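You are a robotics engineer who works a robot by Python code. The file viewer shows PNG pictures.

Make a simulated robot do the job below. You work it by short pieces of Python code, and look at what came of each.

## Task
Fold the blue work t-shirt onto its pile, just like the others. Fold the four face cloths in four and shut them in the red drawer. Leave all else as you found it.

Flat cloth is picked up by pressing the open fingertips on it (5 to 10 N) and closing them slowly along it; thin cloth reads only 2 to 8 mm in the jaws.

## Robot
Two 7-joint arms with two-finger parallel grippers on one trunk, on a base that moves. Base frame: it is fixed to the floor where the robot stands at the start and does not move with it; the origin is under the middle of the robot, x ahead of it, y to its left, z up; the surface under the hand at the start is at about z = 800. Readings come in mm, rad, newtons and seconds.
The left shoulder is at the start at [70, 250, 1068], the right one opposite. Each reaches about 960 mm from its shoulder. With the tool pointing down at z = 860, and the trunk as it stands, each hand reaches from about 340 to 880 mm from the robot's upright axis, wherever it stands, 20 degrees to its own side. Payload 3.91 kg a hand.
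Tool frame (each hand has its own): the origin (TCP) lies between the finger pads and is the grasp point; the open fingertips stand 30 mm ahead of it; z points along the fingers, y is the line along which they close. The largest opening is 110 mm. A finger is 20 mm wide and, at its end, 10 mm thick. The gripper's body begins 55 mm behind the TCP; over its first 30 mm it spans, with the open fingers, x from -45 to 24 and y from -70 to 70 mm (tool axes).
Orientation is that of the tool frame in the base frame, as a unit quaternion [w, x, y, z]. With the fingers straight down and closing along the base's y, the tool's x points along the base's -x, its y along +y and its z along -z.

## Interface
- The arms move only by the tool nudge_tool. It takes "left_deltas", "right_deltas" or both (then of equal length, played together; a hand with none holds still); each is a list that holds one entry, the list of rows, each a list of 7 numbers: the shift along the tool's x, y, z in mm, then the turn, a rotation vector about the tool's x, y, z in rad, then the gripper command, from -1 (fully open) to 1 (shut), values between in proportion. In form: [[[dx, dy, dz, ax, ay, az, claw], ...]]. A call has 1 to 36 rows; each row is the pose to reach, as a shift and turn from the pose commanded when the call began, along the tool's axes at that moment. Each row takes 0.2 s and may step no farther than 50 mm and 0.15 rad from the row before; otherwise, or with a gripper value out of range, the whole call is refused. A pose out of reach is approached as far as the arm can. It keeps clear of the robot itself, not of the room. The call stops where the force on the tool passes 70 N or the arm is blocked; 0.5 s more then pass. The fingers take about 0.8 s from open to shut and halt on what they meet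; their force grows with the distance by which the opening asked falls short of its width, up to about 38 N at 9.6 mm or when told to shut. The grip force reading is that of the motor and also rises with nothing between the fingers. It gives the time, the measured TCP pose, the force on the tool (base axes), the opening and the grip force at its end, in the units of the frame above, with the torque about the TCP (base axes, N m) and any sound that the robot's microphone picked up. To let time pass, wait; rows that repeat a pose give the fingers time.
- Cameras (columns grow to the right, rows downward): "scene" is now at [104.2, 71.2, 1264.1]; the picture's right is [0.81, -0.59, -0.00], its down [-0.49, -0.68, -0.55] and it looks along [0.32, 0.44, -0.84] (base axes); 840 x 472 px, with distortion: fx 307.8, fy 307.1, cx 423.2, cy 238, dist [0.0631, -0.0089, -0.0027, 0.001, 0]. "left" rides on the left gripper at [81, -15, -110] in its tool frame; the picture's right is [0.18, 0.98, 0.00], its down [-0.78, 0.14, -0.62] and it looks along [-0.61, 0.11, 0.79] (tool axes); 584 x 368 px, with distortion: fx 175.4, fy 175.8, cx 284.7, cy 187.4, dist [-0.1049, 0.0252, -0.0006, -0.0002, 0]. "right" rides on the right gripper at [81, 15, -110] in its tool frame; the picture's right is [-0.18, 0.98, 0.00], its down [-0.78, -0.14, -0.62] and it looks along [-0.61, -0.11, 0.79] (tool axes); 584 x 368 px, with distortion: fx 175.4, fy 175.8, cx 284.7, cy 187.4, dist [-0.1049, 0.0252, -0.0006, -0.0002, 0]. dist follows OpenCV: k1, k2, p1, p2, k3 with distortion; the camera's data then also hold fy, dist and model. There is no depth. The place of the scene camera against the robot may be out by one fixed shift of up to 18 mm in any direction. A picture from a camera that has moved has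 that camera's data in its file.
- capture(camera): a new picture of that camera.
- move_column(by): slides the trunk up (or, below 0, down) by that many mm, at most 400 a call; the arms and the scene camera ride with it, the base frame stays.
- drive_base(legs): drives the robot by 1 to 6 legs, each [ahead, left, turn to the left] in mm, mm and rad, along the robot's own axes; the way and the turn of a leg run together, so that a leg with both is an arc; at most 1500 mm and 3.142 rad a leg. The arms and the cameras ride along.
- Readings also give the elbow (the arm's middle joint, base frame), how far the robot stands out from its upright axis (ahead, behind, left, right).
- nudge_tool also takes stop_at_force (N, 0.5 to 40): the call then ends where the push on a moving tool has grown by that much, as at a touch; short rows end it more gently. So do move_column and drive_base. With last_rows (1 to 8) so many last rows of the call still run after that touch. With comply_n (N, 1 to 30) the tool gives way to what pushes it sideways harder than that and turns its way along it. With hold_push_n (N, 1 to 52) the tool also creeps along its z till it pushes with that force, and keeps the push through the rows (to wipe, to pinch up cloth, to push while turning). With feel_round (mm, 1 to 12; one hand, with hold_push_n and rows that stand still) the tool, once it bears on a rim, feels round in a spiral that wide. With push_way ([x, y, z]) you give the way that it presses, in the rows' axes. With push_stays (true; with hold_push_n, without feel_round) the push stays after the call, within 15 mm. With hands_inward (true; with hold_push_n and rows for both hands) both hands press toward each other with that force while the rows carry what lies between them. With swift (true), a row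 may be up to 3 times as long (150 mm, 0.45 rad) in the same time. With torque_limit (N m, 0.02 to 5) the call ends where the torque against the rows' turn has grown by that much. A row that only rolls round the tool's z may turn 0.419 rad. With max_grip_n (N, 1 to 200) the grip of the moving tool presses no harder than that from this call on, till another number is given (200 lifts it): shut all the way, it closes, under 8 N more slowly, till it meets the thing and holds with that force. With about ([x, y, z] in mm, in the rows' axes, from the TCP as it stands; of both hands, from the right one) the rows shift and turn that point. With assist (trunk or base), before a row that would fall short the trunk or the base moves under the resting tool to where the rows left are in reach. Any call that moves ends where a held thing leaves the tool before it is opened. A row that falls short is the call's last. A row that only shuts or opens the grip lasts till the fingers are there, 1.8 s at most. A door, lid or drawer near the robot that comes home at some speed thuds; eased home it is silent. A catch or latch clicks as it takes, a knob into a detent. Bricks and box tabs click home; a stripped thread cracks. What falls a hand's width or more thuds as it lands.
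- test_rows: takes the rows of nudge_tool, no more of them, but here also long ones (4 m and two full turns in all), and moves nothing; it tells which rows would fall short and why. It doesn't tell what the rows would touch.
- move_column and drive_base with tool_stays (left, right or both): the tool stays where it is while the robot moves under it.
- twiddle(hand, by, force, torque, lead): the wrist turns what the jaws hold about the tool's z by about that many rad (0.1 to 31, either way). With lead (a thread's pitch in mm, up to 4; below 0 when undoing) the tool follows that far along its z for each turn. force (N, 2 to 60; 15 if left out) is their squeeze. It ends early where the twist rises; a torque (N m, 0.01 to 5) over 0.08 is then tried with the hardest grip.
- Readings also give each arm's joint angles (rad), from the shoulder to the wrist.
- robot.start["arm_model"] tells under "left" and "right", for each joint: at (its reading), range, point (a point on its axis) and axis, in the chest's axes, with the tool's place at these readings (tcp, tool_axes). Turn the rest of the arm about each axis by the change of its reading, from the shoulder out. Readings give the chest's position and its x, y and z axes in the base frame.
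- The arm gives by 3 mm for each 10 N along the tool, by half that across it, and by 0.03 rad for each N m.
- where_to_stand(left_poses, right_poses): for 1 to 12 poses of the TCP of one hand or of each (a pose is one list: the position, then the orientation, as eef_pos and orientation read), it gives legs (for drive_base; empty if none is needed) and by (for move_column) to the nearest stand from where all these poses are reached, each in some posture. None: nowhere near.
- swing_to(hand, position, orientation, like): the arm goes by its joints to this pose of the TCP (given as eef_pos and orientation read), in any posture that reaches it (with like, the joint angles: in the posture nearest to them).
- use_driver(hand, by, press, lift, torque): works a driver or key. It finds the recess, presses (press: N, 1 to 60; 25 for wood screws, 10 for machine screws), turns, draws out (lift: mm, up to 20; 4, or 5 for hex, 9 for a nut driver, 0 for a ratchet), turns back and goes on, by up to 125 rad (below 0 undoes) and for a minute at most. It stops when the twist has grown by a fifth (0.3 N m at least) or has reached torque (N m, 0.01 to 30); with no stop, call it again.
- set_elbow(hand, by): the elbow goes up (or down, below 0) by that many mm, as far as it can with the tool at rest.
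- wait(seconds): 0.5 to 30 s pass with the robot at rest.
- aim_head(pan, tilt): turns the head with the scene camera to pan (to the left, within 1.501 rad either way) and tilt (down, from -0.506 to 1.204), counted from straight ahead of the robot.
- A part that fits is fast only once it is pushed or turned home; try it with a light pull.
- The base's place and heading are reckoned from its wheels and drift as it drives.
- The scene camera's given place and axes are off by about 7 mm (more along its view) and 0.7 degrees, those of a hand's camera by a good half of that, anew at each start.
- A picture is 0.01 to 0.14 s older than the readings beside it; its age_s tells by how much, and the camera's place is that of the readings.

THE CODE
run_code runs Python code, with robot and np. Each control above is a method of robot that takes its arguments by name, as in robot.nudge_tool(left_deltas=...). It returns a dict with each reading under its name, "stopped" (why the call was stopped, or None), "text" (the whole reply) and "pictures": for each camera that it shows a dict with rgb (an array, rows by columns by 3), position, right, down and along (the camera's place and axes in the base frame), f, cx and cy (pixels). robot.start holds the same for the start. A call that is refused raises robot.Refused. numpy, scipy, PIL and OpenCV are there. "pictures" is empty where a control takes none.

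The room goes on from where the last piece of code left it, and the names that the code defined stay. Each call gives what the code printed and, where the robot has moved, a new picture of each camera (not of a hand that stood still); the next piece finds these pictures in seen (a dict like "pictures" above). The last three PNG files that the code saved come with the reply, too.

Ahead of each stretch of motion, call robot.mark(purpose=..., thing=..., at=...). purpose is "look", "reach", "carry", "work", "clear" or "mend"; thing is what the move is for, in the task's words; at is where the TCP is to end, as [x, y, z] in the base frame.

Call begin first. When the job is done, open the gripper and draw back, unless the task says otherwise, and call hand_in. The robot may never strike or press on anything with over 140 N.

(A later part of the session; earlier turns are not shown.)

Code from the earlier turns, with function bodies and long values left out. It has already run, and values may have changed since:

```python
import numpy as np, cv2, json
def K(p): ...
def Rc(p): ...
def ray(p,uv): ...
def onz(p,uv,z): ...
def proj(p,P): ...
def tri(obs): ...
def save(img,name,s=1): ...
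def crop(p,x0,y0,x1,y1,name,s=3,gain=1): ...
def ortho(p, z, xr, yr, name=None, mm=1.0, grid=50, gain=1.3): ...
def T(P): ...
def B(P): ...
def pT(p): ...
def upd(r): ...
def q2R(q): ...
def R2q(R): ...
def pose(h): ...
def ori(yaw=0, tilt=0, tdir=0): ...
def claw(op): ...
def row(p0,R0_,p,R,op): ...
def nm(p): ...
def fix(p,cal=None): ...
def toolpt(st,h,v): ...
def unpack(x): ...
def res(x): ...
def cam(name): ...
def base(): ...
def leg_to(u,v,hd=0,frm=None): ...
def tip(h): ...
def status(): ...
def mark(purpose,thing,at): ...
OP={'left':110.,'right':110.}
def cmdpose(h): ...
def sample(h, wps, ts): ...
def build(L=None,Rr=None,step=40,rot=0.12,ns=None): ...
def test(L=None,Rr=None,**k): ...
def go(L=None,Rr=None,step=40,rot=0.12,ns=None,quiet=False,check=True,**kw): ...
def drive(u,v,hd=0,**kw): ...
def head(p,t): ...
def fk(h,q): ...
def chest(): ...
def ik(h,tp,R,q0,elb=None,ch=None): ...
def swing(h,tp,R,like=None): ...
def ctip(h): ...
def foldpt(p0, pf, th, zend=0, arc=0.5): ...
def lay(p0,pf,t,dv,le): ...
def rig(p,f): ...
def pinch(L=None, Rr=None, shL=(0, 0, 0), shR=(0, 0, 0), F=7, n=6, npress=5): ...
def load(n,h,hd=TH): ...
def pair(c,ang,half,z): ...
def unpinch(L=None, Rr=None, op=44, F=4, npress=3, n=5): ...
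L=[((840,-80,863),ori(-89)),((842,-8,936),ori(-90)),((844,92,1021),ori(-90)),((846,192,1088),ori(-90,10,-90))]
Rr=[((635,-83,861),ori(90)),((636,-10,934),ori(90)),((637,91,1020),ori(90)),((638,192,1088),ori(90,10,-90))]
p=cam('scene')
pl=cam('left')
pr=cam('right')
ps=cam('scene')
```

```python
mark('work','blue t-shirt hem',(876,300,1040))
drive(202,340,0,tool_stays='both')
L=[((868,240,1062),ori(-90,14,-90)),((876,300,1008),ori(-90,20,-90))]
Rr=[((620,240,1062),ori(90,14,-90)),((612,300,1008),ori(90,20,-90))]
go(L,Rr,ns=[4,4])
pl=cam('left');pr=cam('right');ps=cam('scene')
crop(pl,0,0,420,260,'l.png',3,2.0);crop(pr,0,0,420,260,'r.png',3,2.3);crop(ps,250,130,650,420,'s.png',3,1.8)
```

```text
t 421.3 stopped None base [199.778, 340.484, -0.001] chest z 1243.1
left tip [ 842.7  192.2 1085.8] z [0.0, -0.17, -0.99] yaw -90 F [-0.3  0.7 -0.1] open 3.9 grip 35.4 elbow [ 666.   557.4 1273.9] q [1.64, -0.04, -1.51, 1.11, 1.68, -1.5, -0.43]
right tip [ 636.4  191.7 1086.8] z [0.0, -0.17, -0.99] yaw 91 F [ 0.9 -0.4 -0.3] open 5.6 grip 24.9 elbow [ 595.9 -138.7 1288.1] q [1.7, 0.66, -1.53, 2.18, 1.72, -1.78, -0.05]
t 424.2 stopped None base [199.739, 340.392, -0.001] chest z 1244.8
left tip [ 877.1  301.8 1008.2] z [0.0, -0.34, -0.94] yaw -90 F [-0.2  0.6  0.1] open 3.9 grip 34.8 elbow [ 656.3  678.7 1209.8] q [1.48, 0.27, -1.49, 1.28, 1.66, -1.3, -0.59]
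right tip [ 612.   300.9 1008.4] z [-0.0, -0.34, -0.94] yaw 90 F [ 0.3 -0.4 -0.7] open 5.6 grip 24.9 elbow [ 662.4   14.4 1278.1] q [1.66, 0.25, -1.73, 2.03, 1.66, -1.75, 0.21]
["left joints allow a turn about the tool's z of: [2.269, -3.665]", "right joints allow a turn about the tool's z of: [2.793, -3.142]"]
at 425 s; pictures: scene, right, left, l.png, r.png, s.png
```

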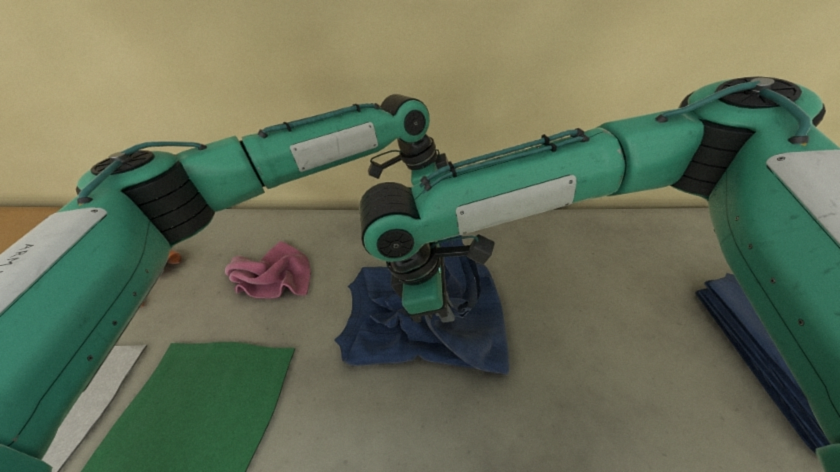

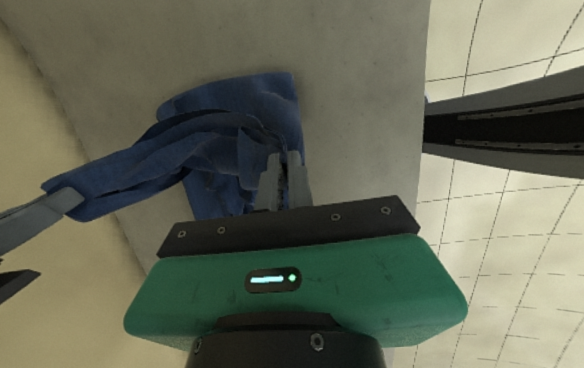

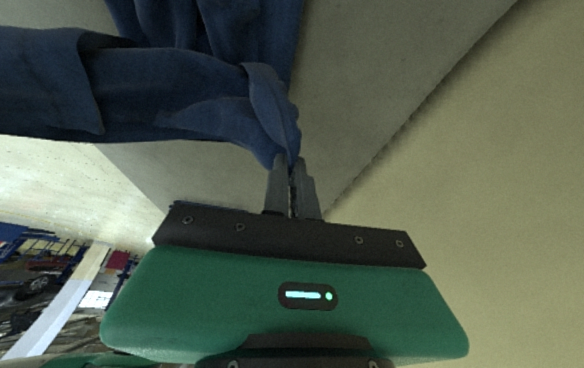

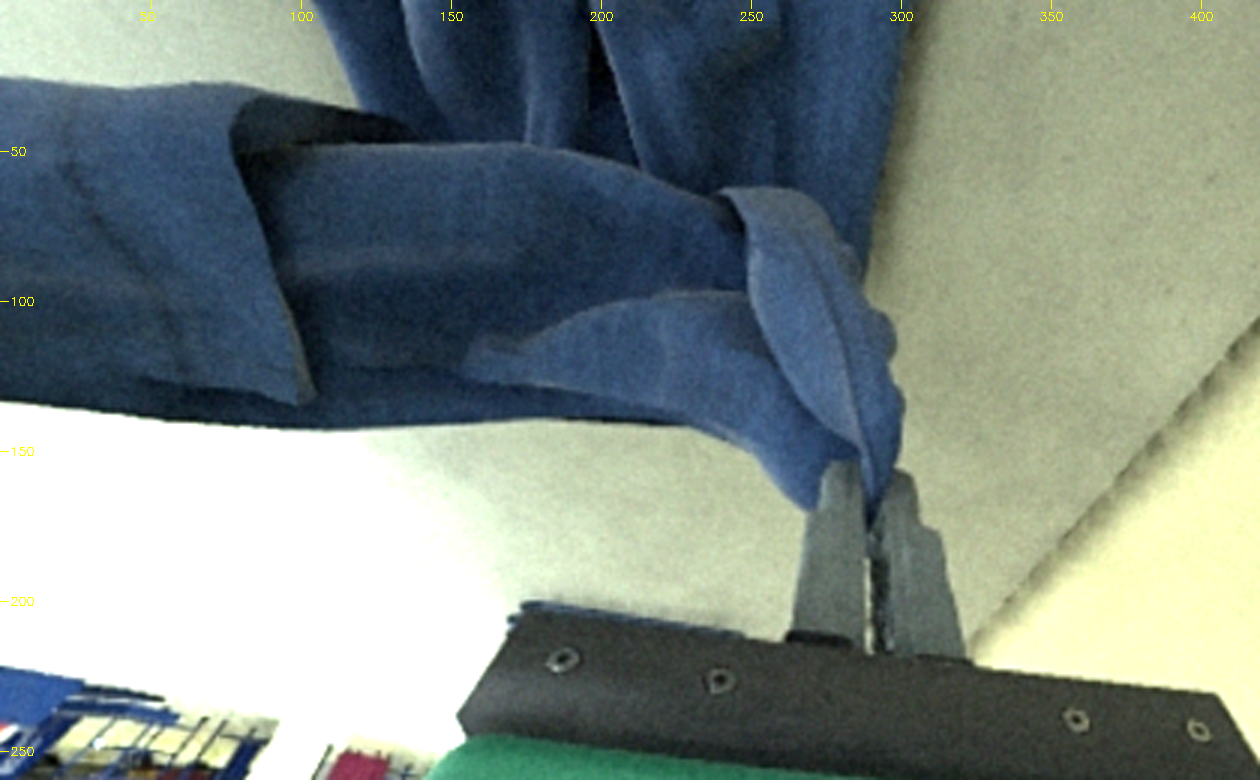

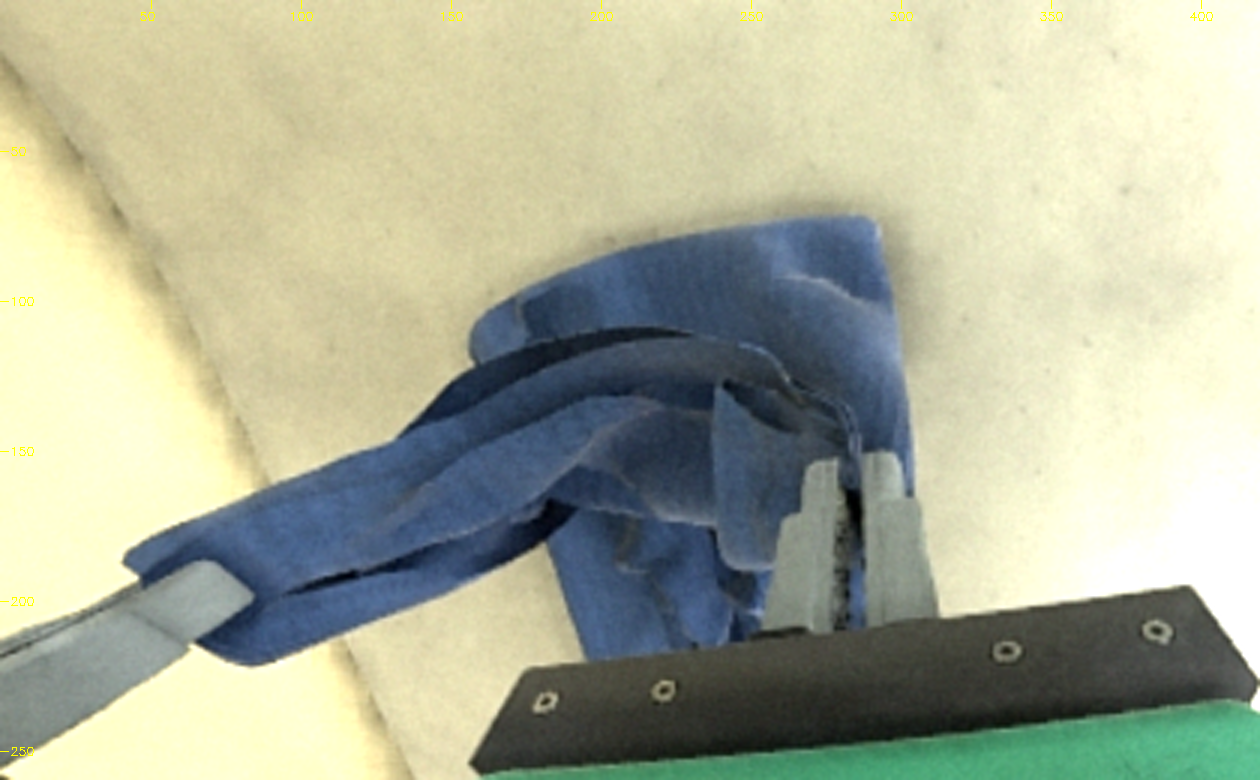

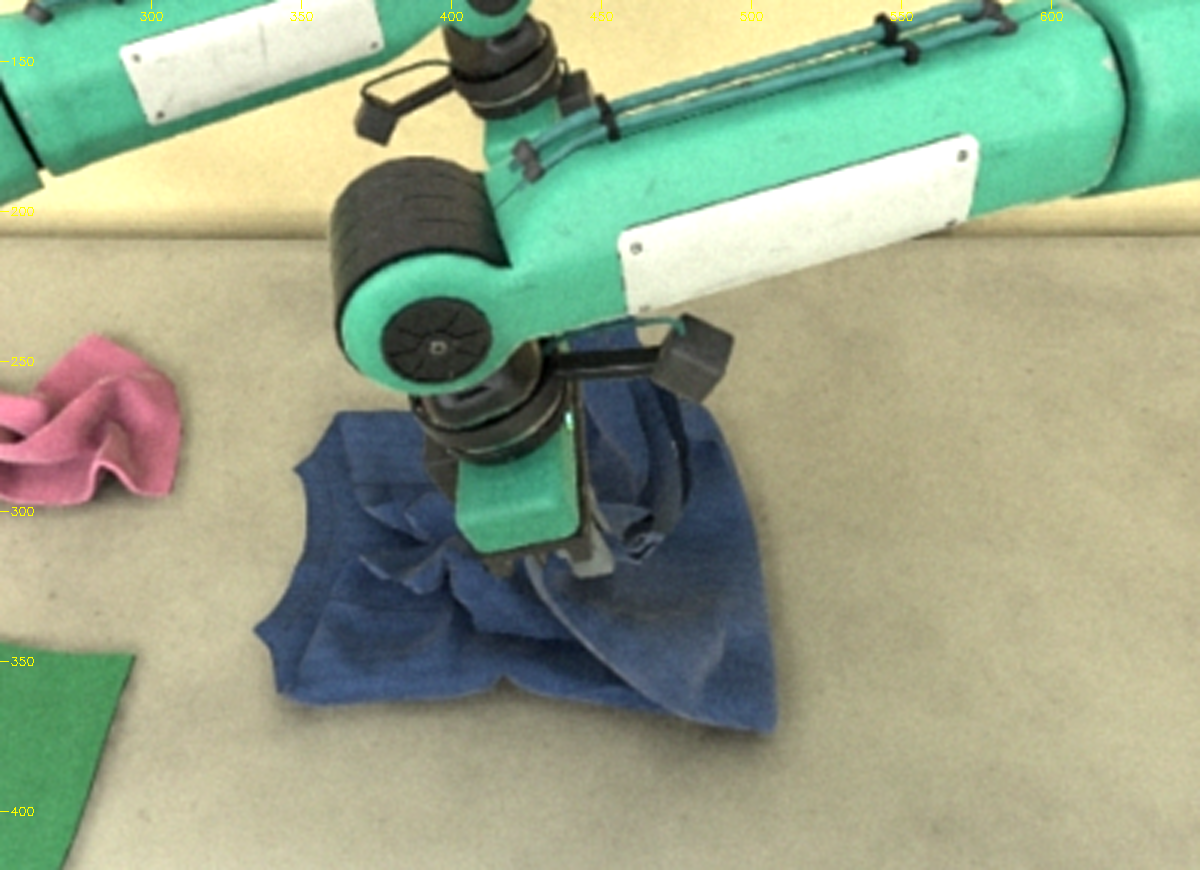

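```python
mark('work','blue t-shirt hem',(886,465,875))
L=[((884,370,940),ori(-90,25,-90)),((888,430,880),ori(-90,30,-90)),((888,462,850),ori(-90,32,-90))]
Rr=[((604,370,940),ori(90,25,-90)),((600,430,880),ori(90,30,-90)),((600,462,850),ori(90,32,-90))]
go(L,Rr,ns=[4,4,4])
pl=cam('left');pr=cam('right');ps=cam('scene')
crop(pl,0,0,420,260,'l.png',3,2.0);crop(pr,0,0,420,260,'r.png',3,2.3);ortho(ps,815,(500,1000),(100,650),'o.png',0.6,50,1.8)
```

```text
t 428.1 stopped None base [199.739, 340.392, -0.001] chest z 1243.8
left tip [888.  461.  849.3] z [-0.0, -0.53, -0.85] yaw -90 F [-0.1  0.3  0.2] open 3.9 grip 35.1 elbow [ 587.1  788.  1106.1] q [1.16, 0.56, -1.4, 1.24, 1.74, -1.09, -1.06]
right tip [599.7 462.  849.3] z [0.0, -0.53, -0.85] yaw 90 F [-0.2 -1.1 -1.5] open 5.6 grip 25.0 elbow [ 637.1  233.3 1169. ] q [1.39, -0.31, -1.96, 1.38, 1.55, -1.76, 0.18]
["left joints allow a turn about the tool's z of: [1.92, -4.189]", "right joints allow a turn about the tool's z of: [2.793, -3.142]"]
at 428 s; pictures: scene, right, left, l.png, r.png, o.png
```

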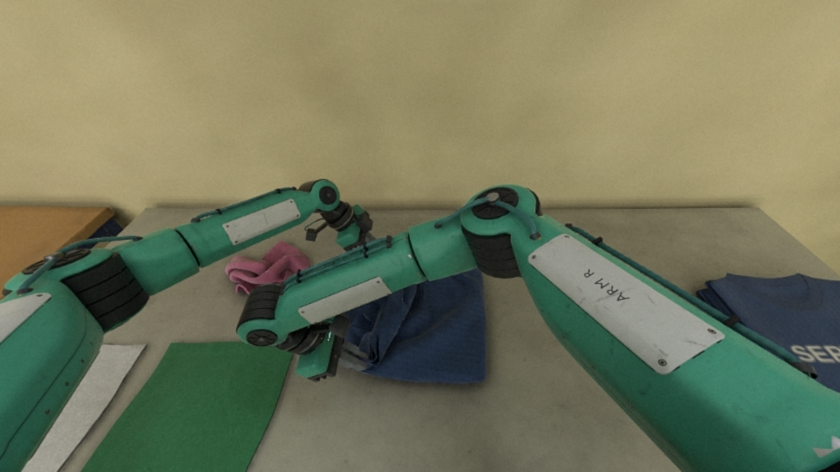

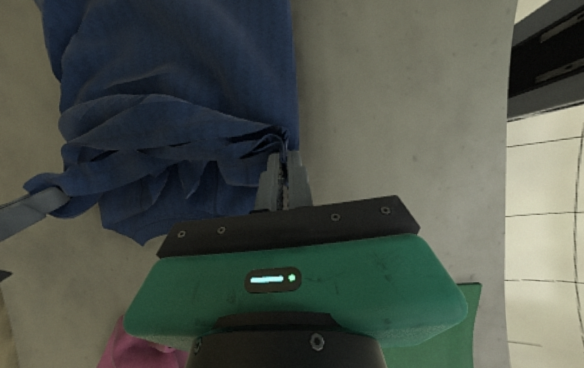

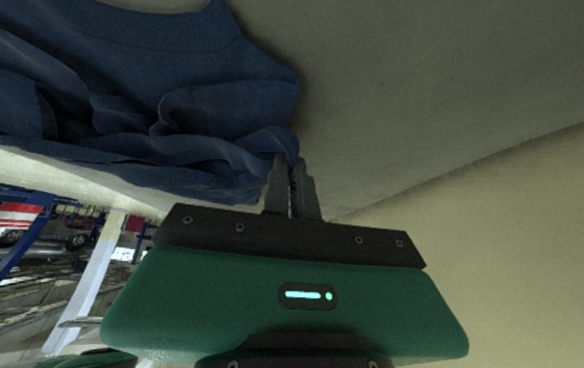

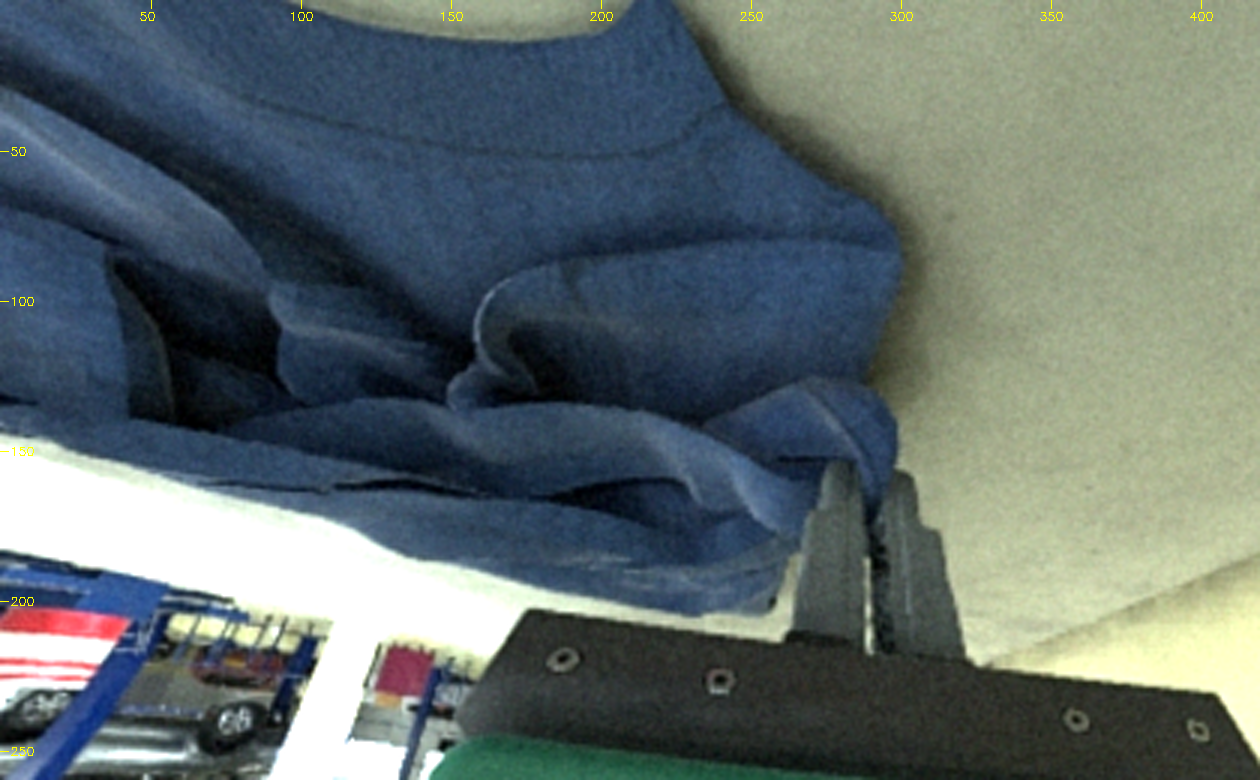

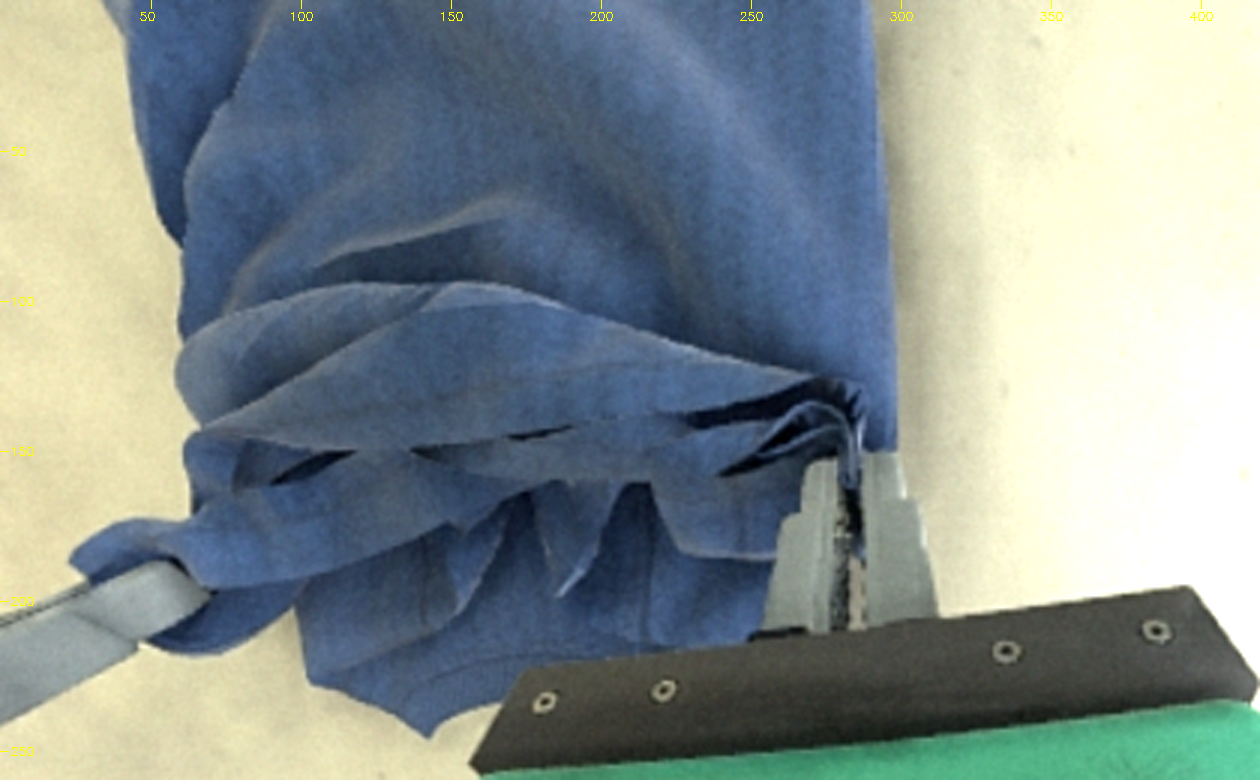

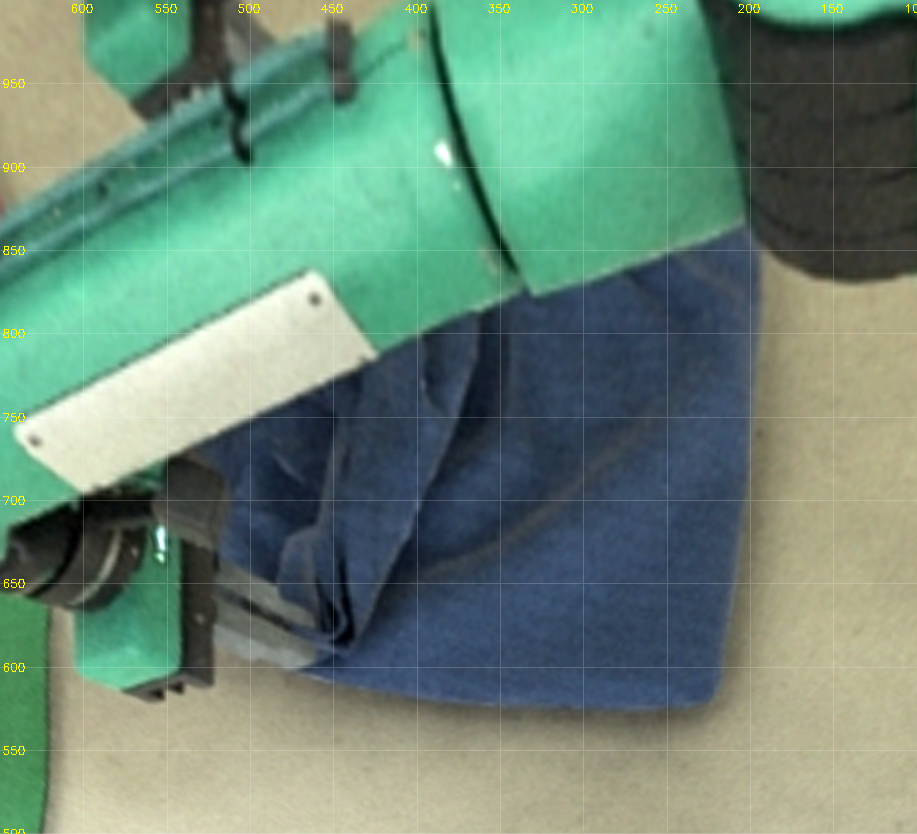

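```python
ortho(pr,835,(520,1000),(130,620),'r.png',0.5,50,2.3)
ortho(pl,825,(520,1000),(130,620),'l.png',0.5,50,2.3)
crop(ps,310,240,520,400,'s.png',6,1.9)
```

```text
at 428 s; pictures: r.png, l.png, s.png
```

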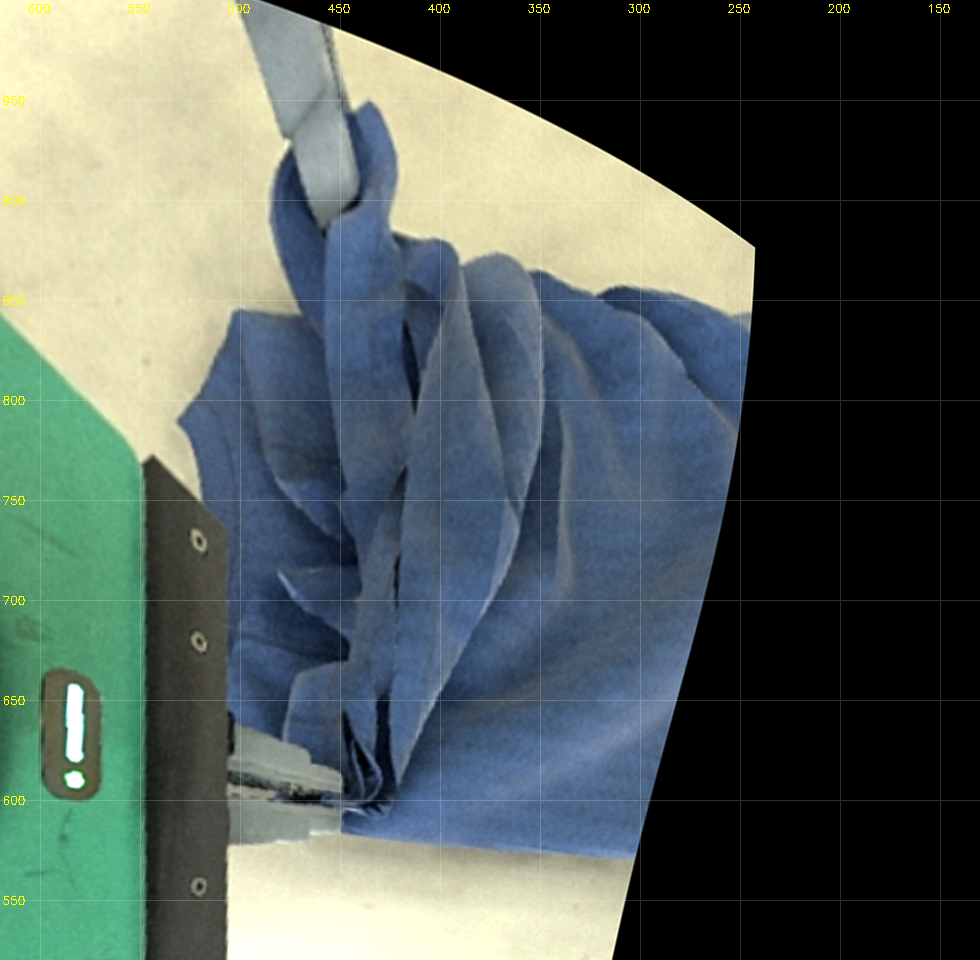

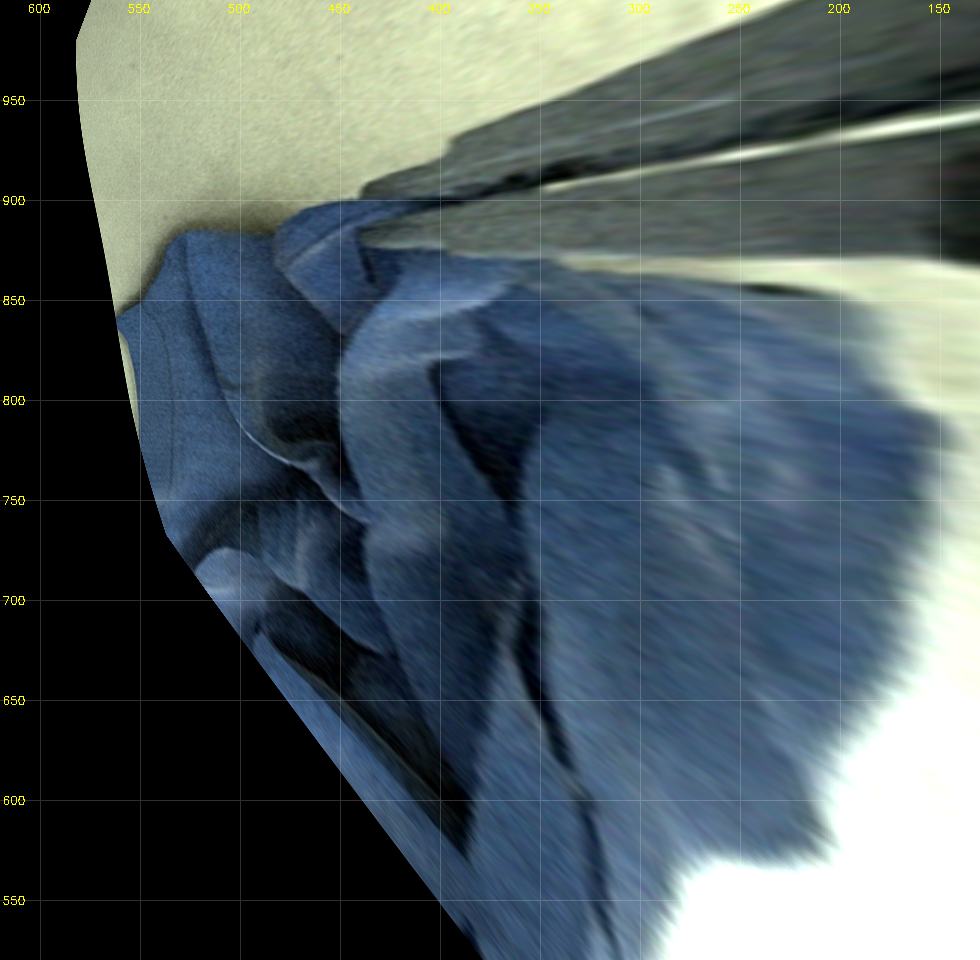

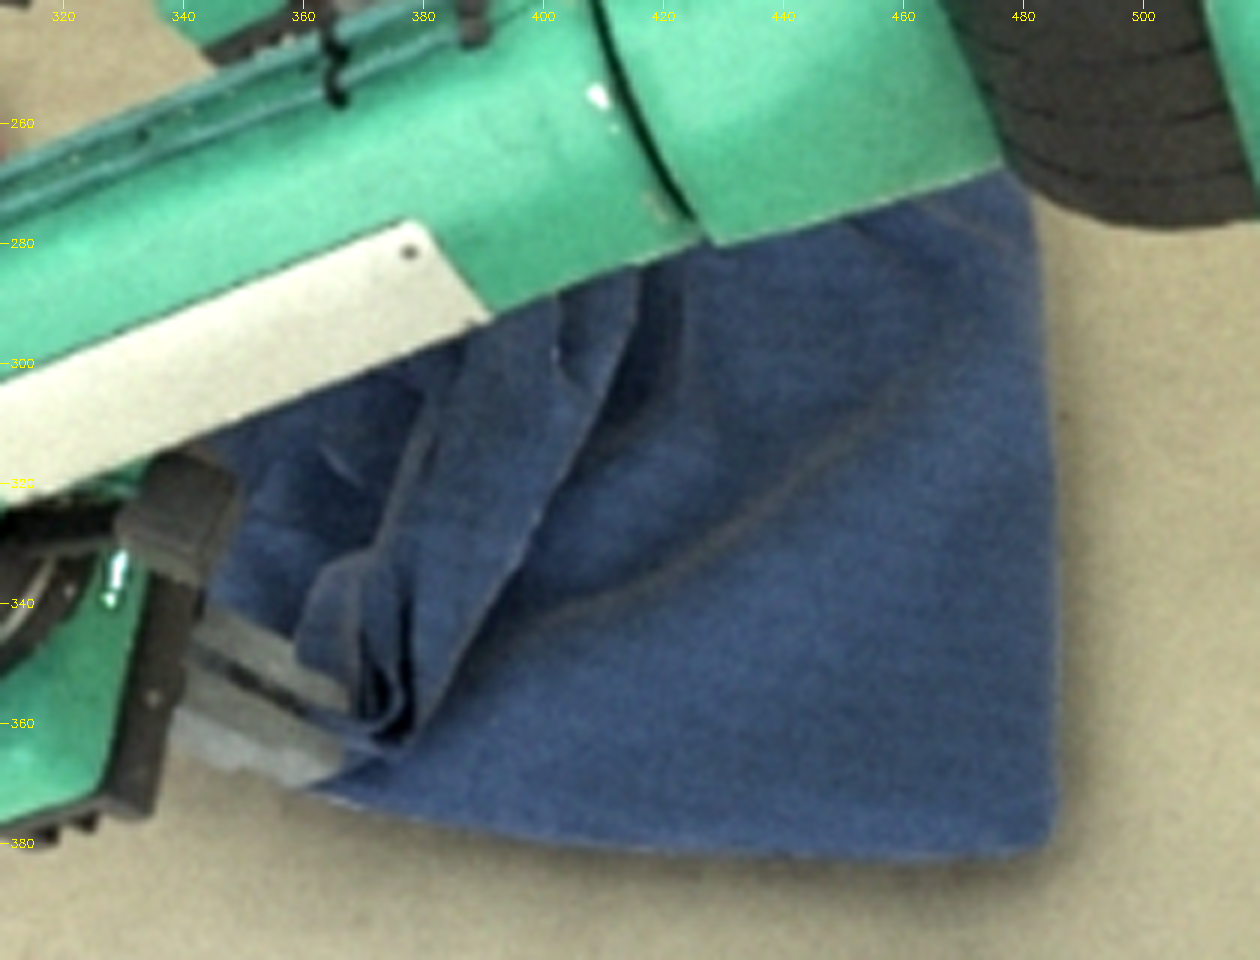

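```python
mark('mend','blue t-shirt hem',(800,300,930))
L=[((858,476,842),ori(-90,32,-90),None),((846,480,836),ori(-90,32,-90),None),((846,482,838),None,26),((846,500,880),ori(-90,25,-90),30),((825,430,935),ori(-90,0,-90),60),((805,320,915),ori(-90,20,90),80)]
Rr=[((610,476,842),None,None),((616,480,836),None,None),(None,),(None,),(None,),(None,)]
test(L,Rr,ns=[3,2,3,3,5,5])
go(L,Rr,ns=[3,2,3,3,5,5])
pl=cam('left');pr=cam('right');ps=cam('scene')
ortho(pr,835,(520,1000),(130,620),'r.png',0.5,50,2.3)
ortho(pl,835,(520,1000),(130,620),'l.png',0.5,50,2.3)
```

```text
21 rows: every row is in reach
t 433.8 stopped None base [199.739, 340.392, -0.001] chest z 1242.8
left tip [805.3 320.1 916.1] z [-0.0, 0.34, -0.94] yaw -90 F [-0.3  0.5 -0.1] open 80.1 grip 0.1 elbow [ 665.4  581.6 1198.1] q [1.47, 0.02, -1.74, 1.26, 1.41, -1.71, -0.32]
right tip [615.8 478.9 835.9] z [0.0, -0.53, -0.85] yaw 90 F [-0.6 -1.4 -1.2] open 5.6 grip 25.4 elbow [ 627.4  251.4 1159.1] q [1.36, -0.36, -1.97, 1.25, 1.53, -1.76, 0.1]
["left joints allow a turn about the tool's z of: [2.618, -3.316]", "right joints allow a turn about the tool's z of: [2.967, -2.967]"]
at 434 s; pictures: scene, right, left, r.png, l.png
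```

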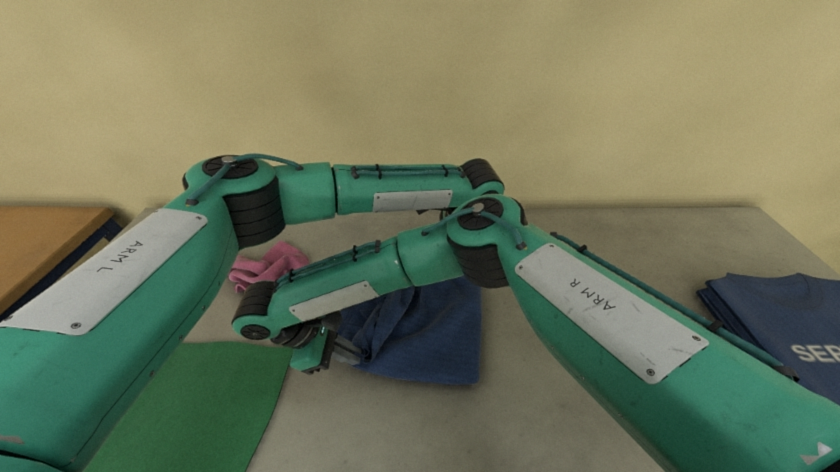

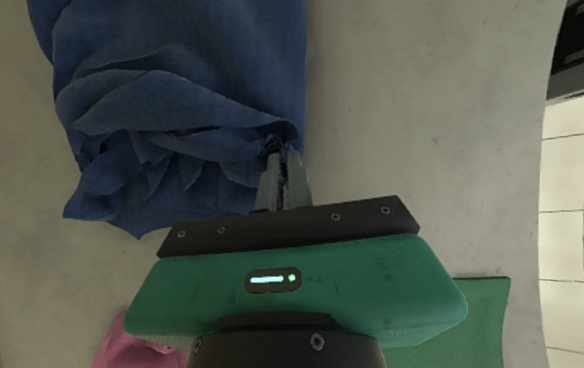

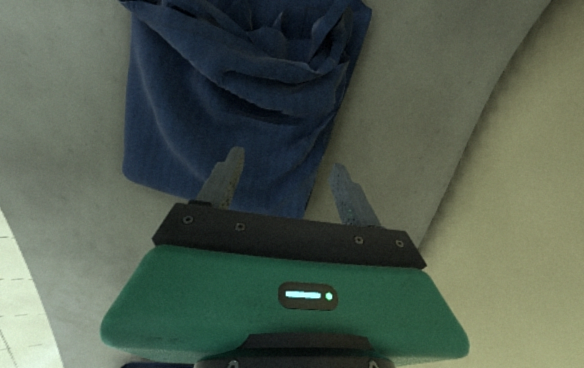

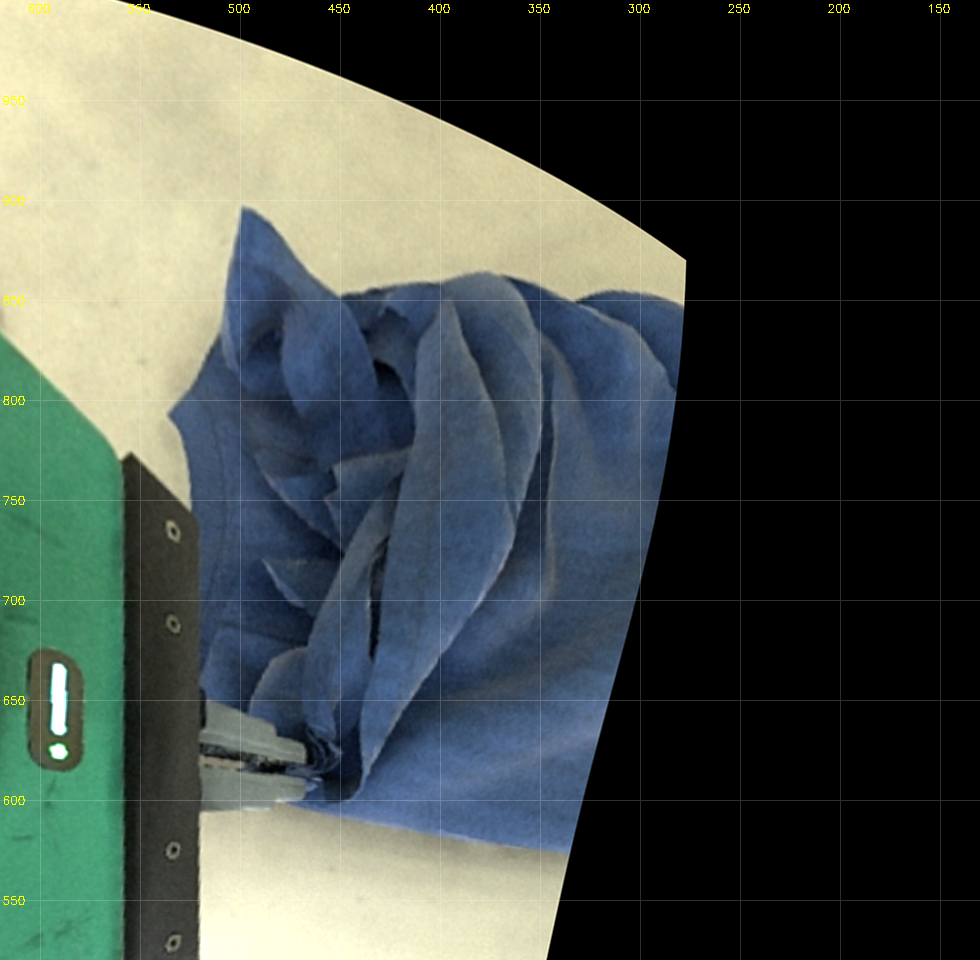

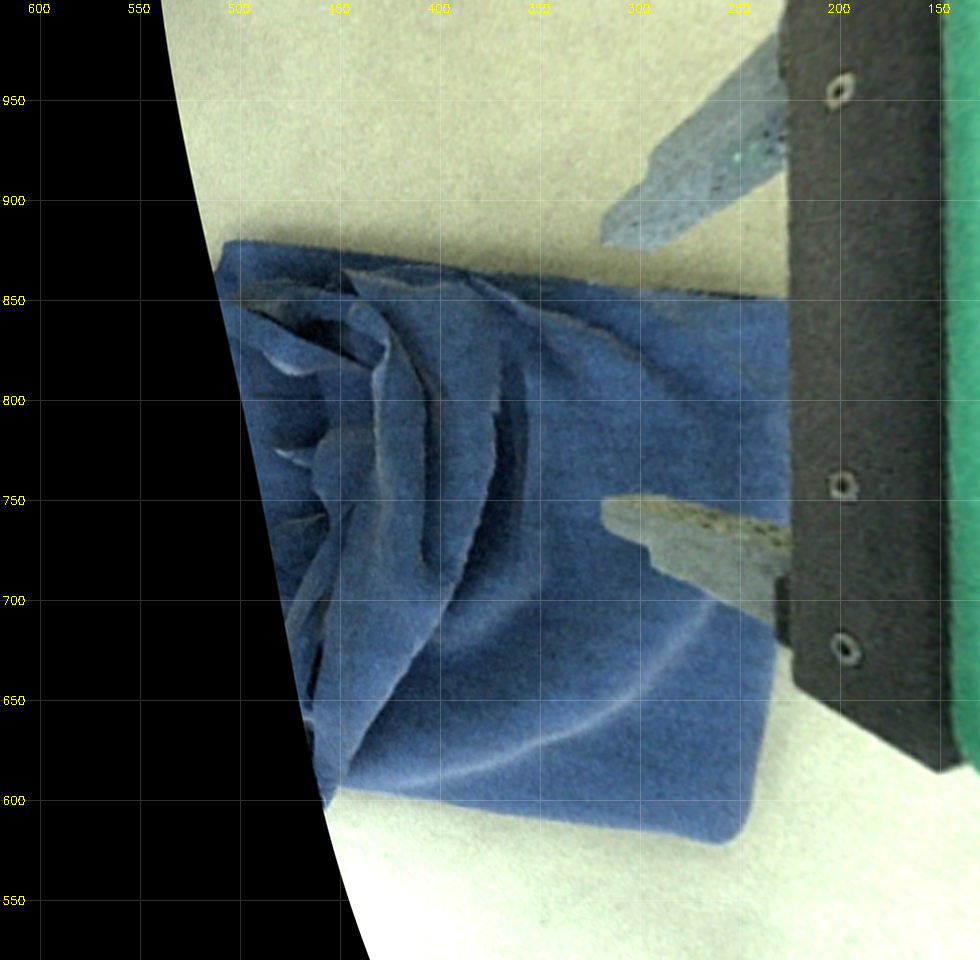

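```python
crop(pl,190,0,380,140,'l.png',8,2.6);crop(pr,40,30,310,240,'r.png',6,2.6);crop(ps,330,270,500,400,'s.png',7,2.0)
```

```text
at 434 s; pictures: l.png, r.png, s.png
```

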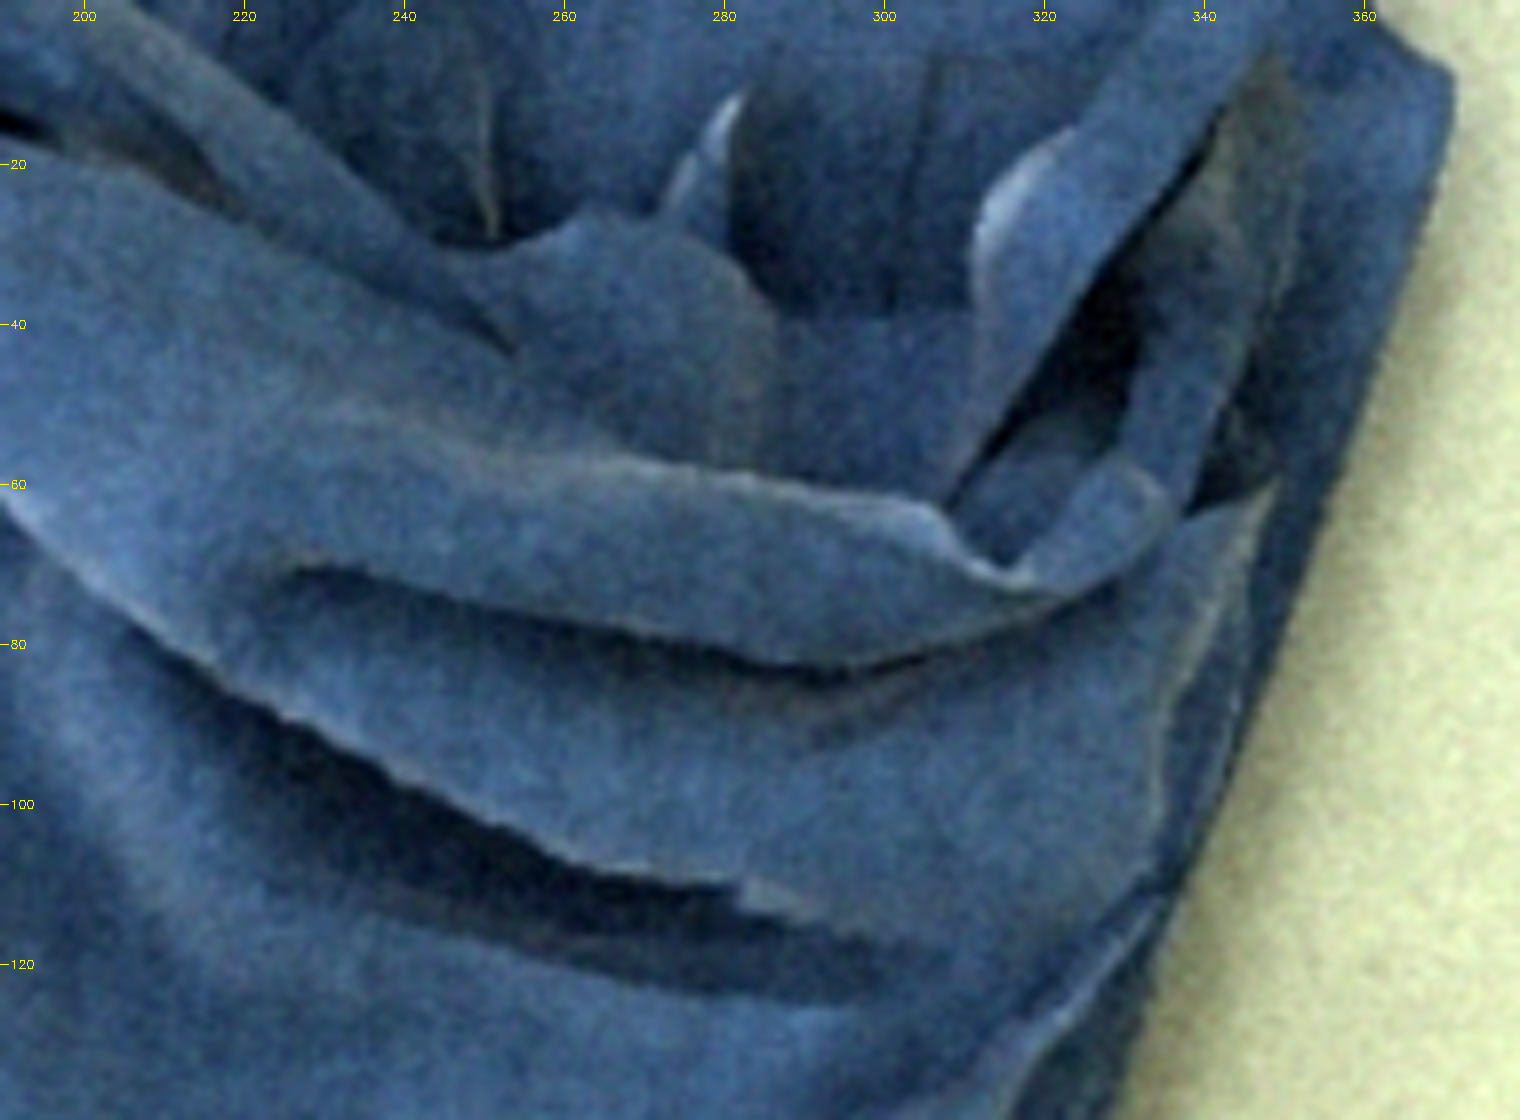

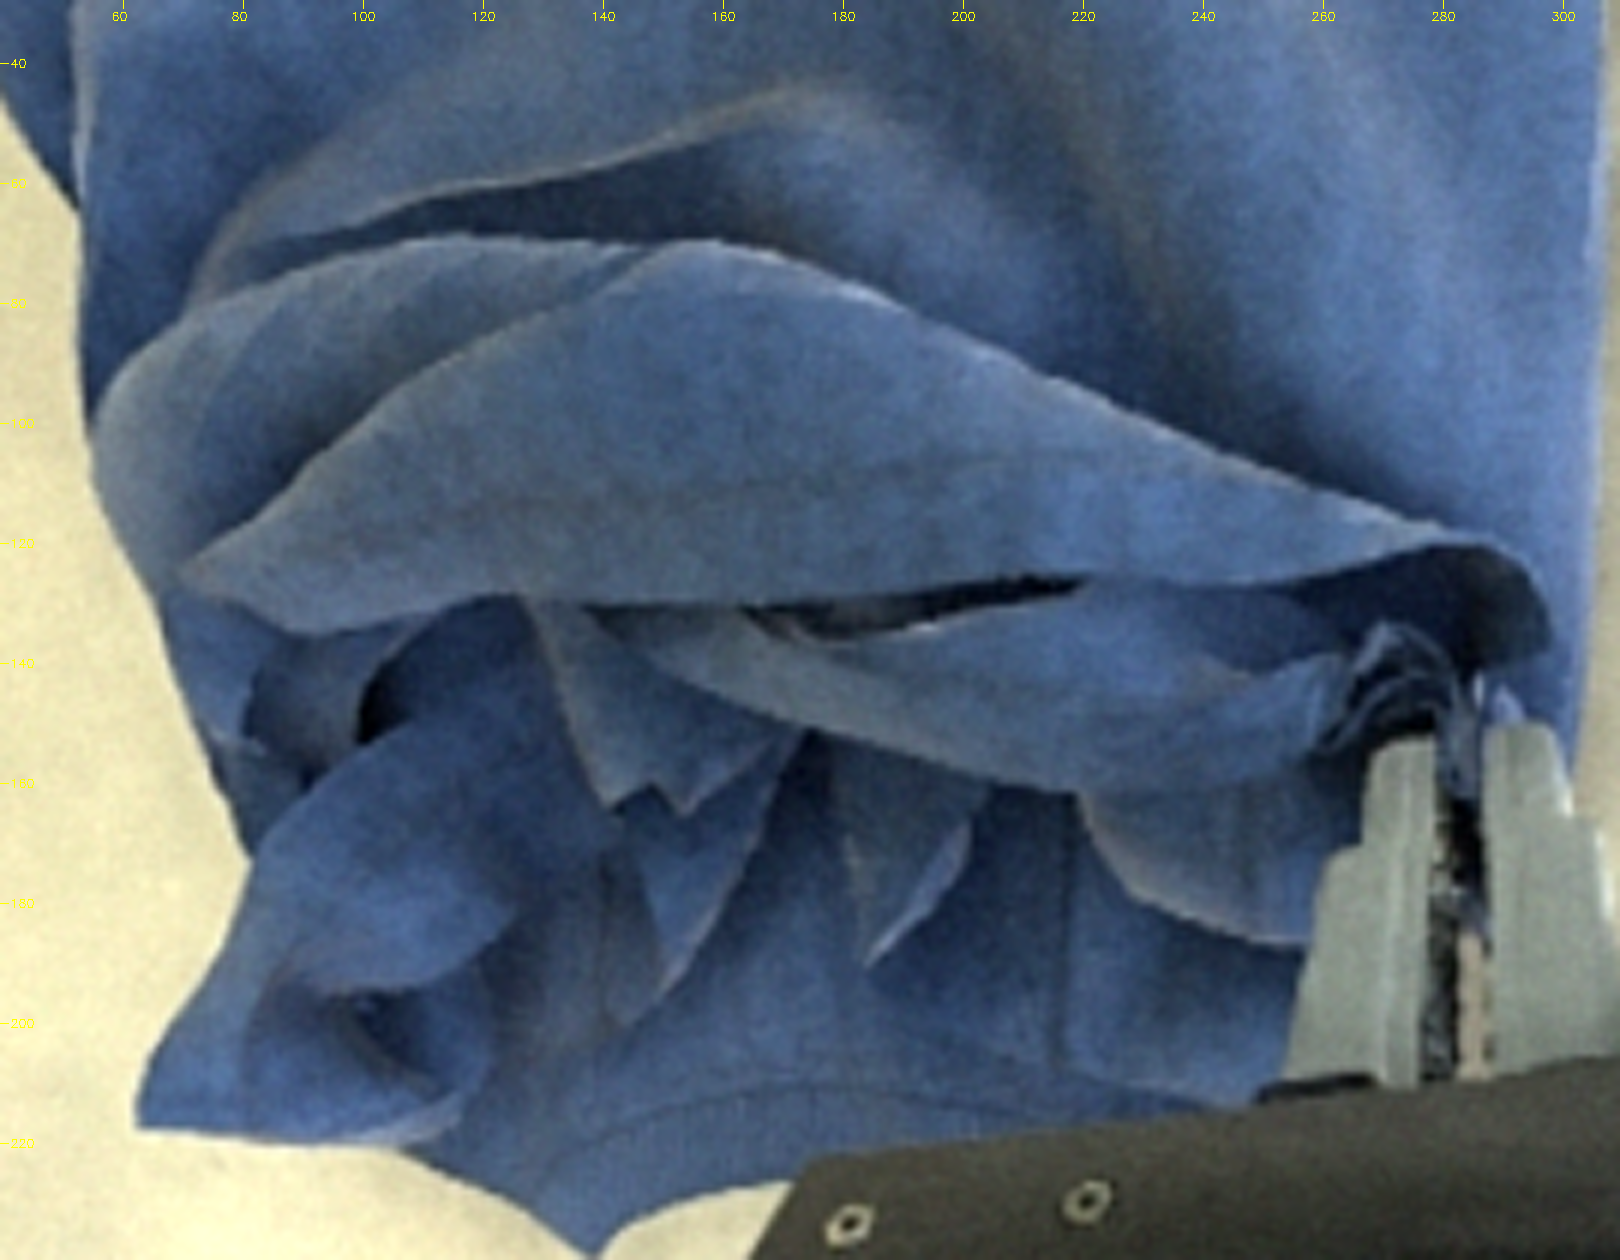

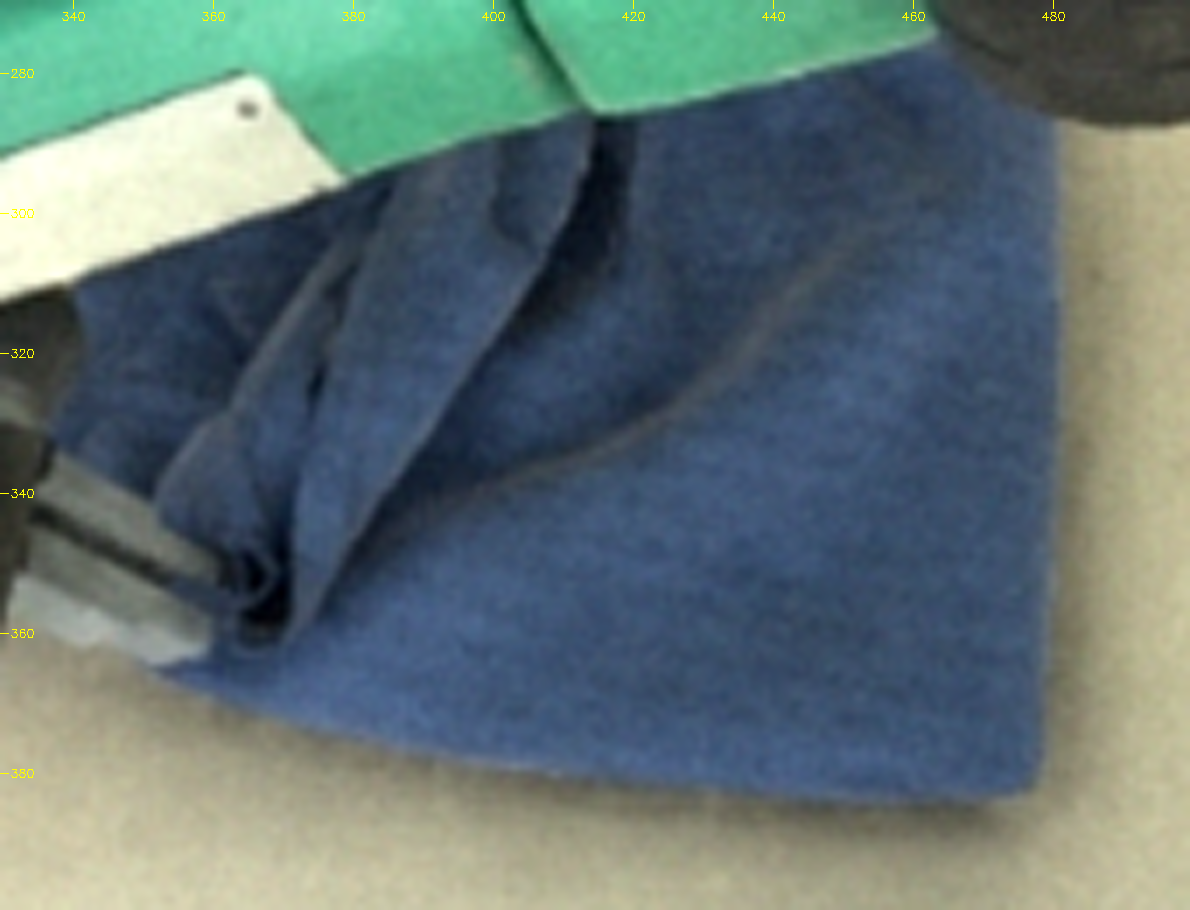

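```python
print('near fold corner',onz(ps,(477,381),810),tri([(ps,(477,381)),(pl,(125,177))]))
print('far shoulder',onz(pl,(371,9),806))
print('neck far',onz(pr,(139,240),806))
print('sleeve tip',tri([(pl,(282,11)),(pr,(143,200))]))
print('pleat start',tri([(pl,(224,71)),(pr,(150,70))]),tri([(ps,(404,303)),(pl,(224,71))]))
print('hem far pt',tri([(pl,(332,60)),(pr,(70,125))]),tri([(pl,(307,64)),(pr,(92,135))]))
print('flap tip',tri([(pl,(348,6)),(pr,(62,217))]))
print('notch',tri([(pl,(263,26)),(pr,(153,165))]),tri([(pl,(280,31)),(pr,(141,164))]))
print('hem near',tri([(pl,(190,16)),(pr,(195,129))]),tri([(ps,(375,325)),(pr,(205,128))]))
ortho(pl,812,(520,1000),(130,620),'l.png',0.5,50,2.3)
ortho(ps,812,(520,1000),(130,620),'s.png',0.5,50,2.0)
```

```text
near fold corner [579.6 236.1 810. ] (array([573.1, 242.6, 824.9]), [4.3, 4.3])
far shoulder [889. 527. 806.]
neck far [826.6 545.9 806. ]
sleeve tip (array([776.2, 489.6, 829.8]), [3.5, 3.5])
pleat start (array([718.5, 392.5, 864.1]), [10.6, 10.6]) (array([725.6, 392.6, 866.5]), [7.1, 7.1])
hem far pt (array([828.3, 418.7, 861.6]), [16.3, 16.3]) (array([810.1, 422.2, 849.6]), [6.2, 6.2])
flap tip (array([845.7, 492.9, 859.8]), [4.1, 4.1])
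notch (array([754.5, 460.3, 834.8]), [3.6, 3.6]) (array([773.7, 457.7, 832.6]), [5.7, 5.7])
hem near (array([682.8, 443.5, 861.8]), [4.2, 4.2]) (array([668.7, 443.2, 868.5]), [0.9, 0.9])
at 434 s; pictures: l.png, s.png
```

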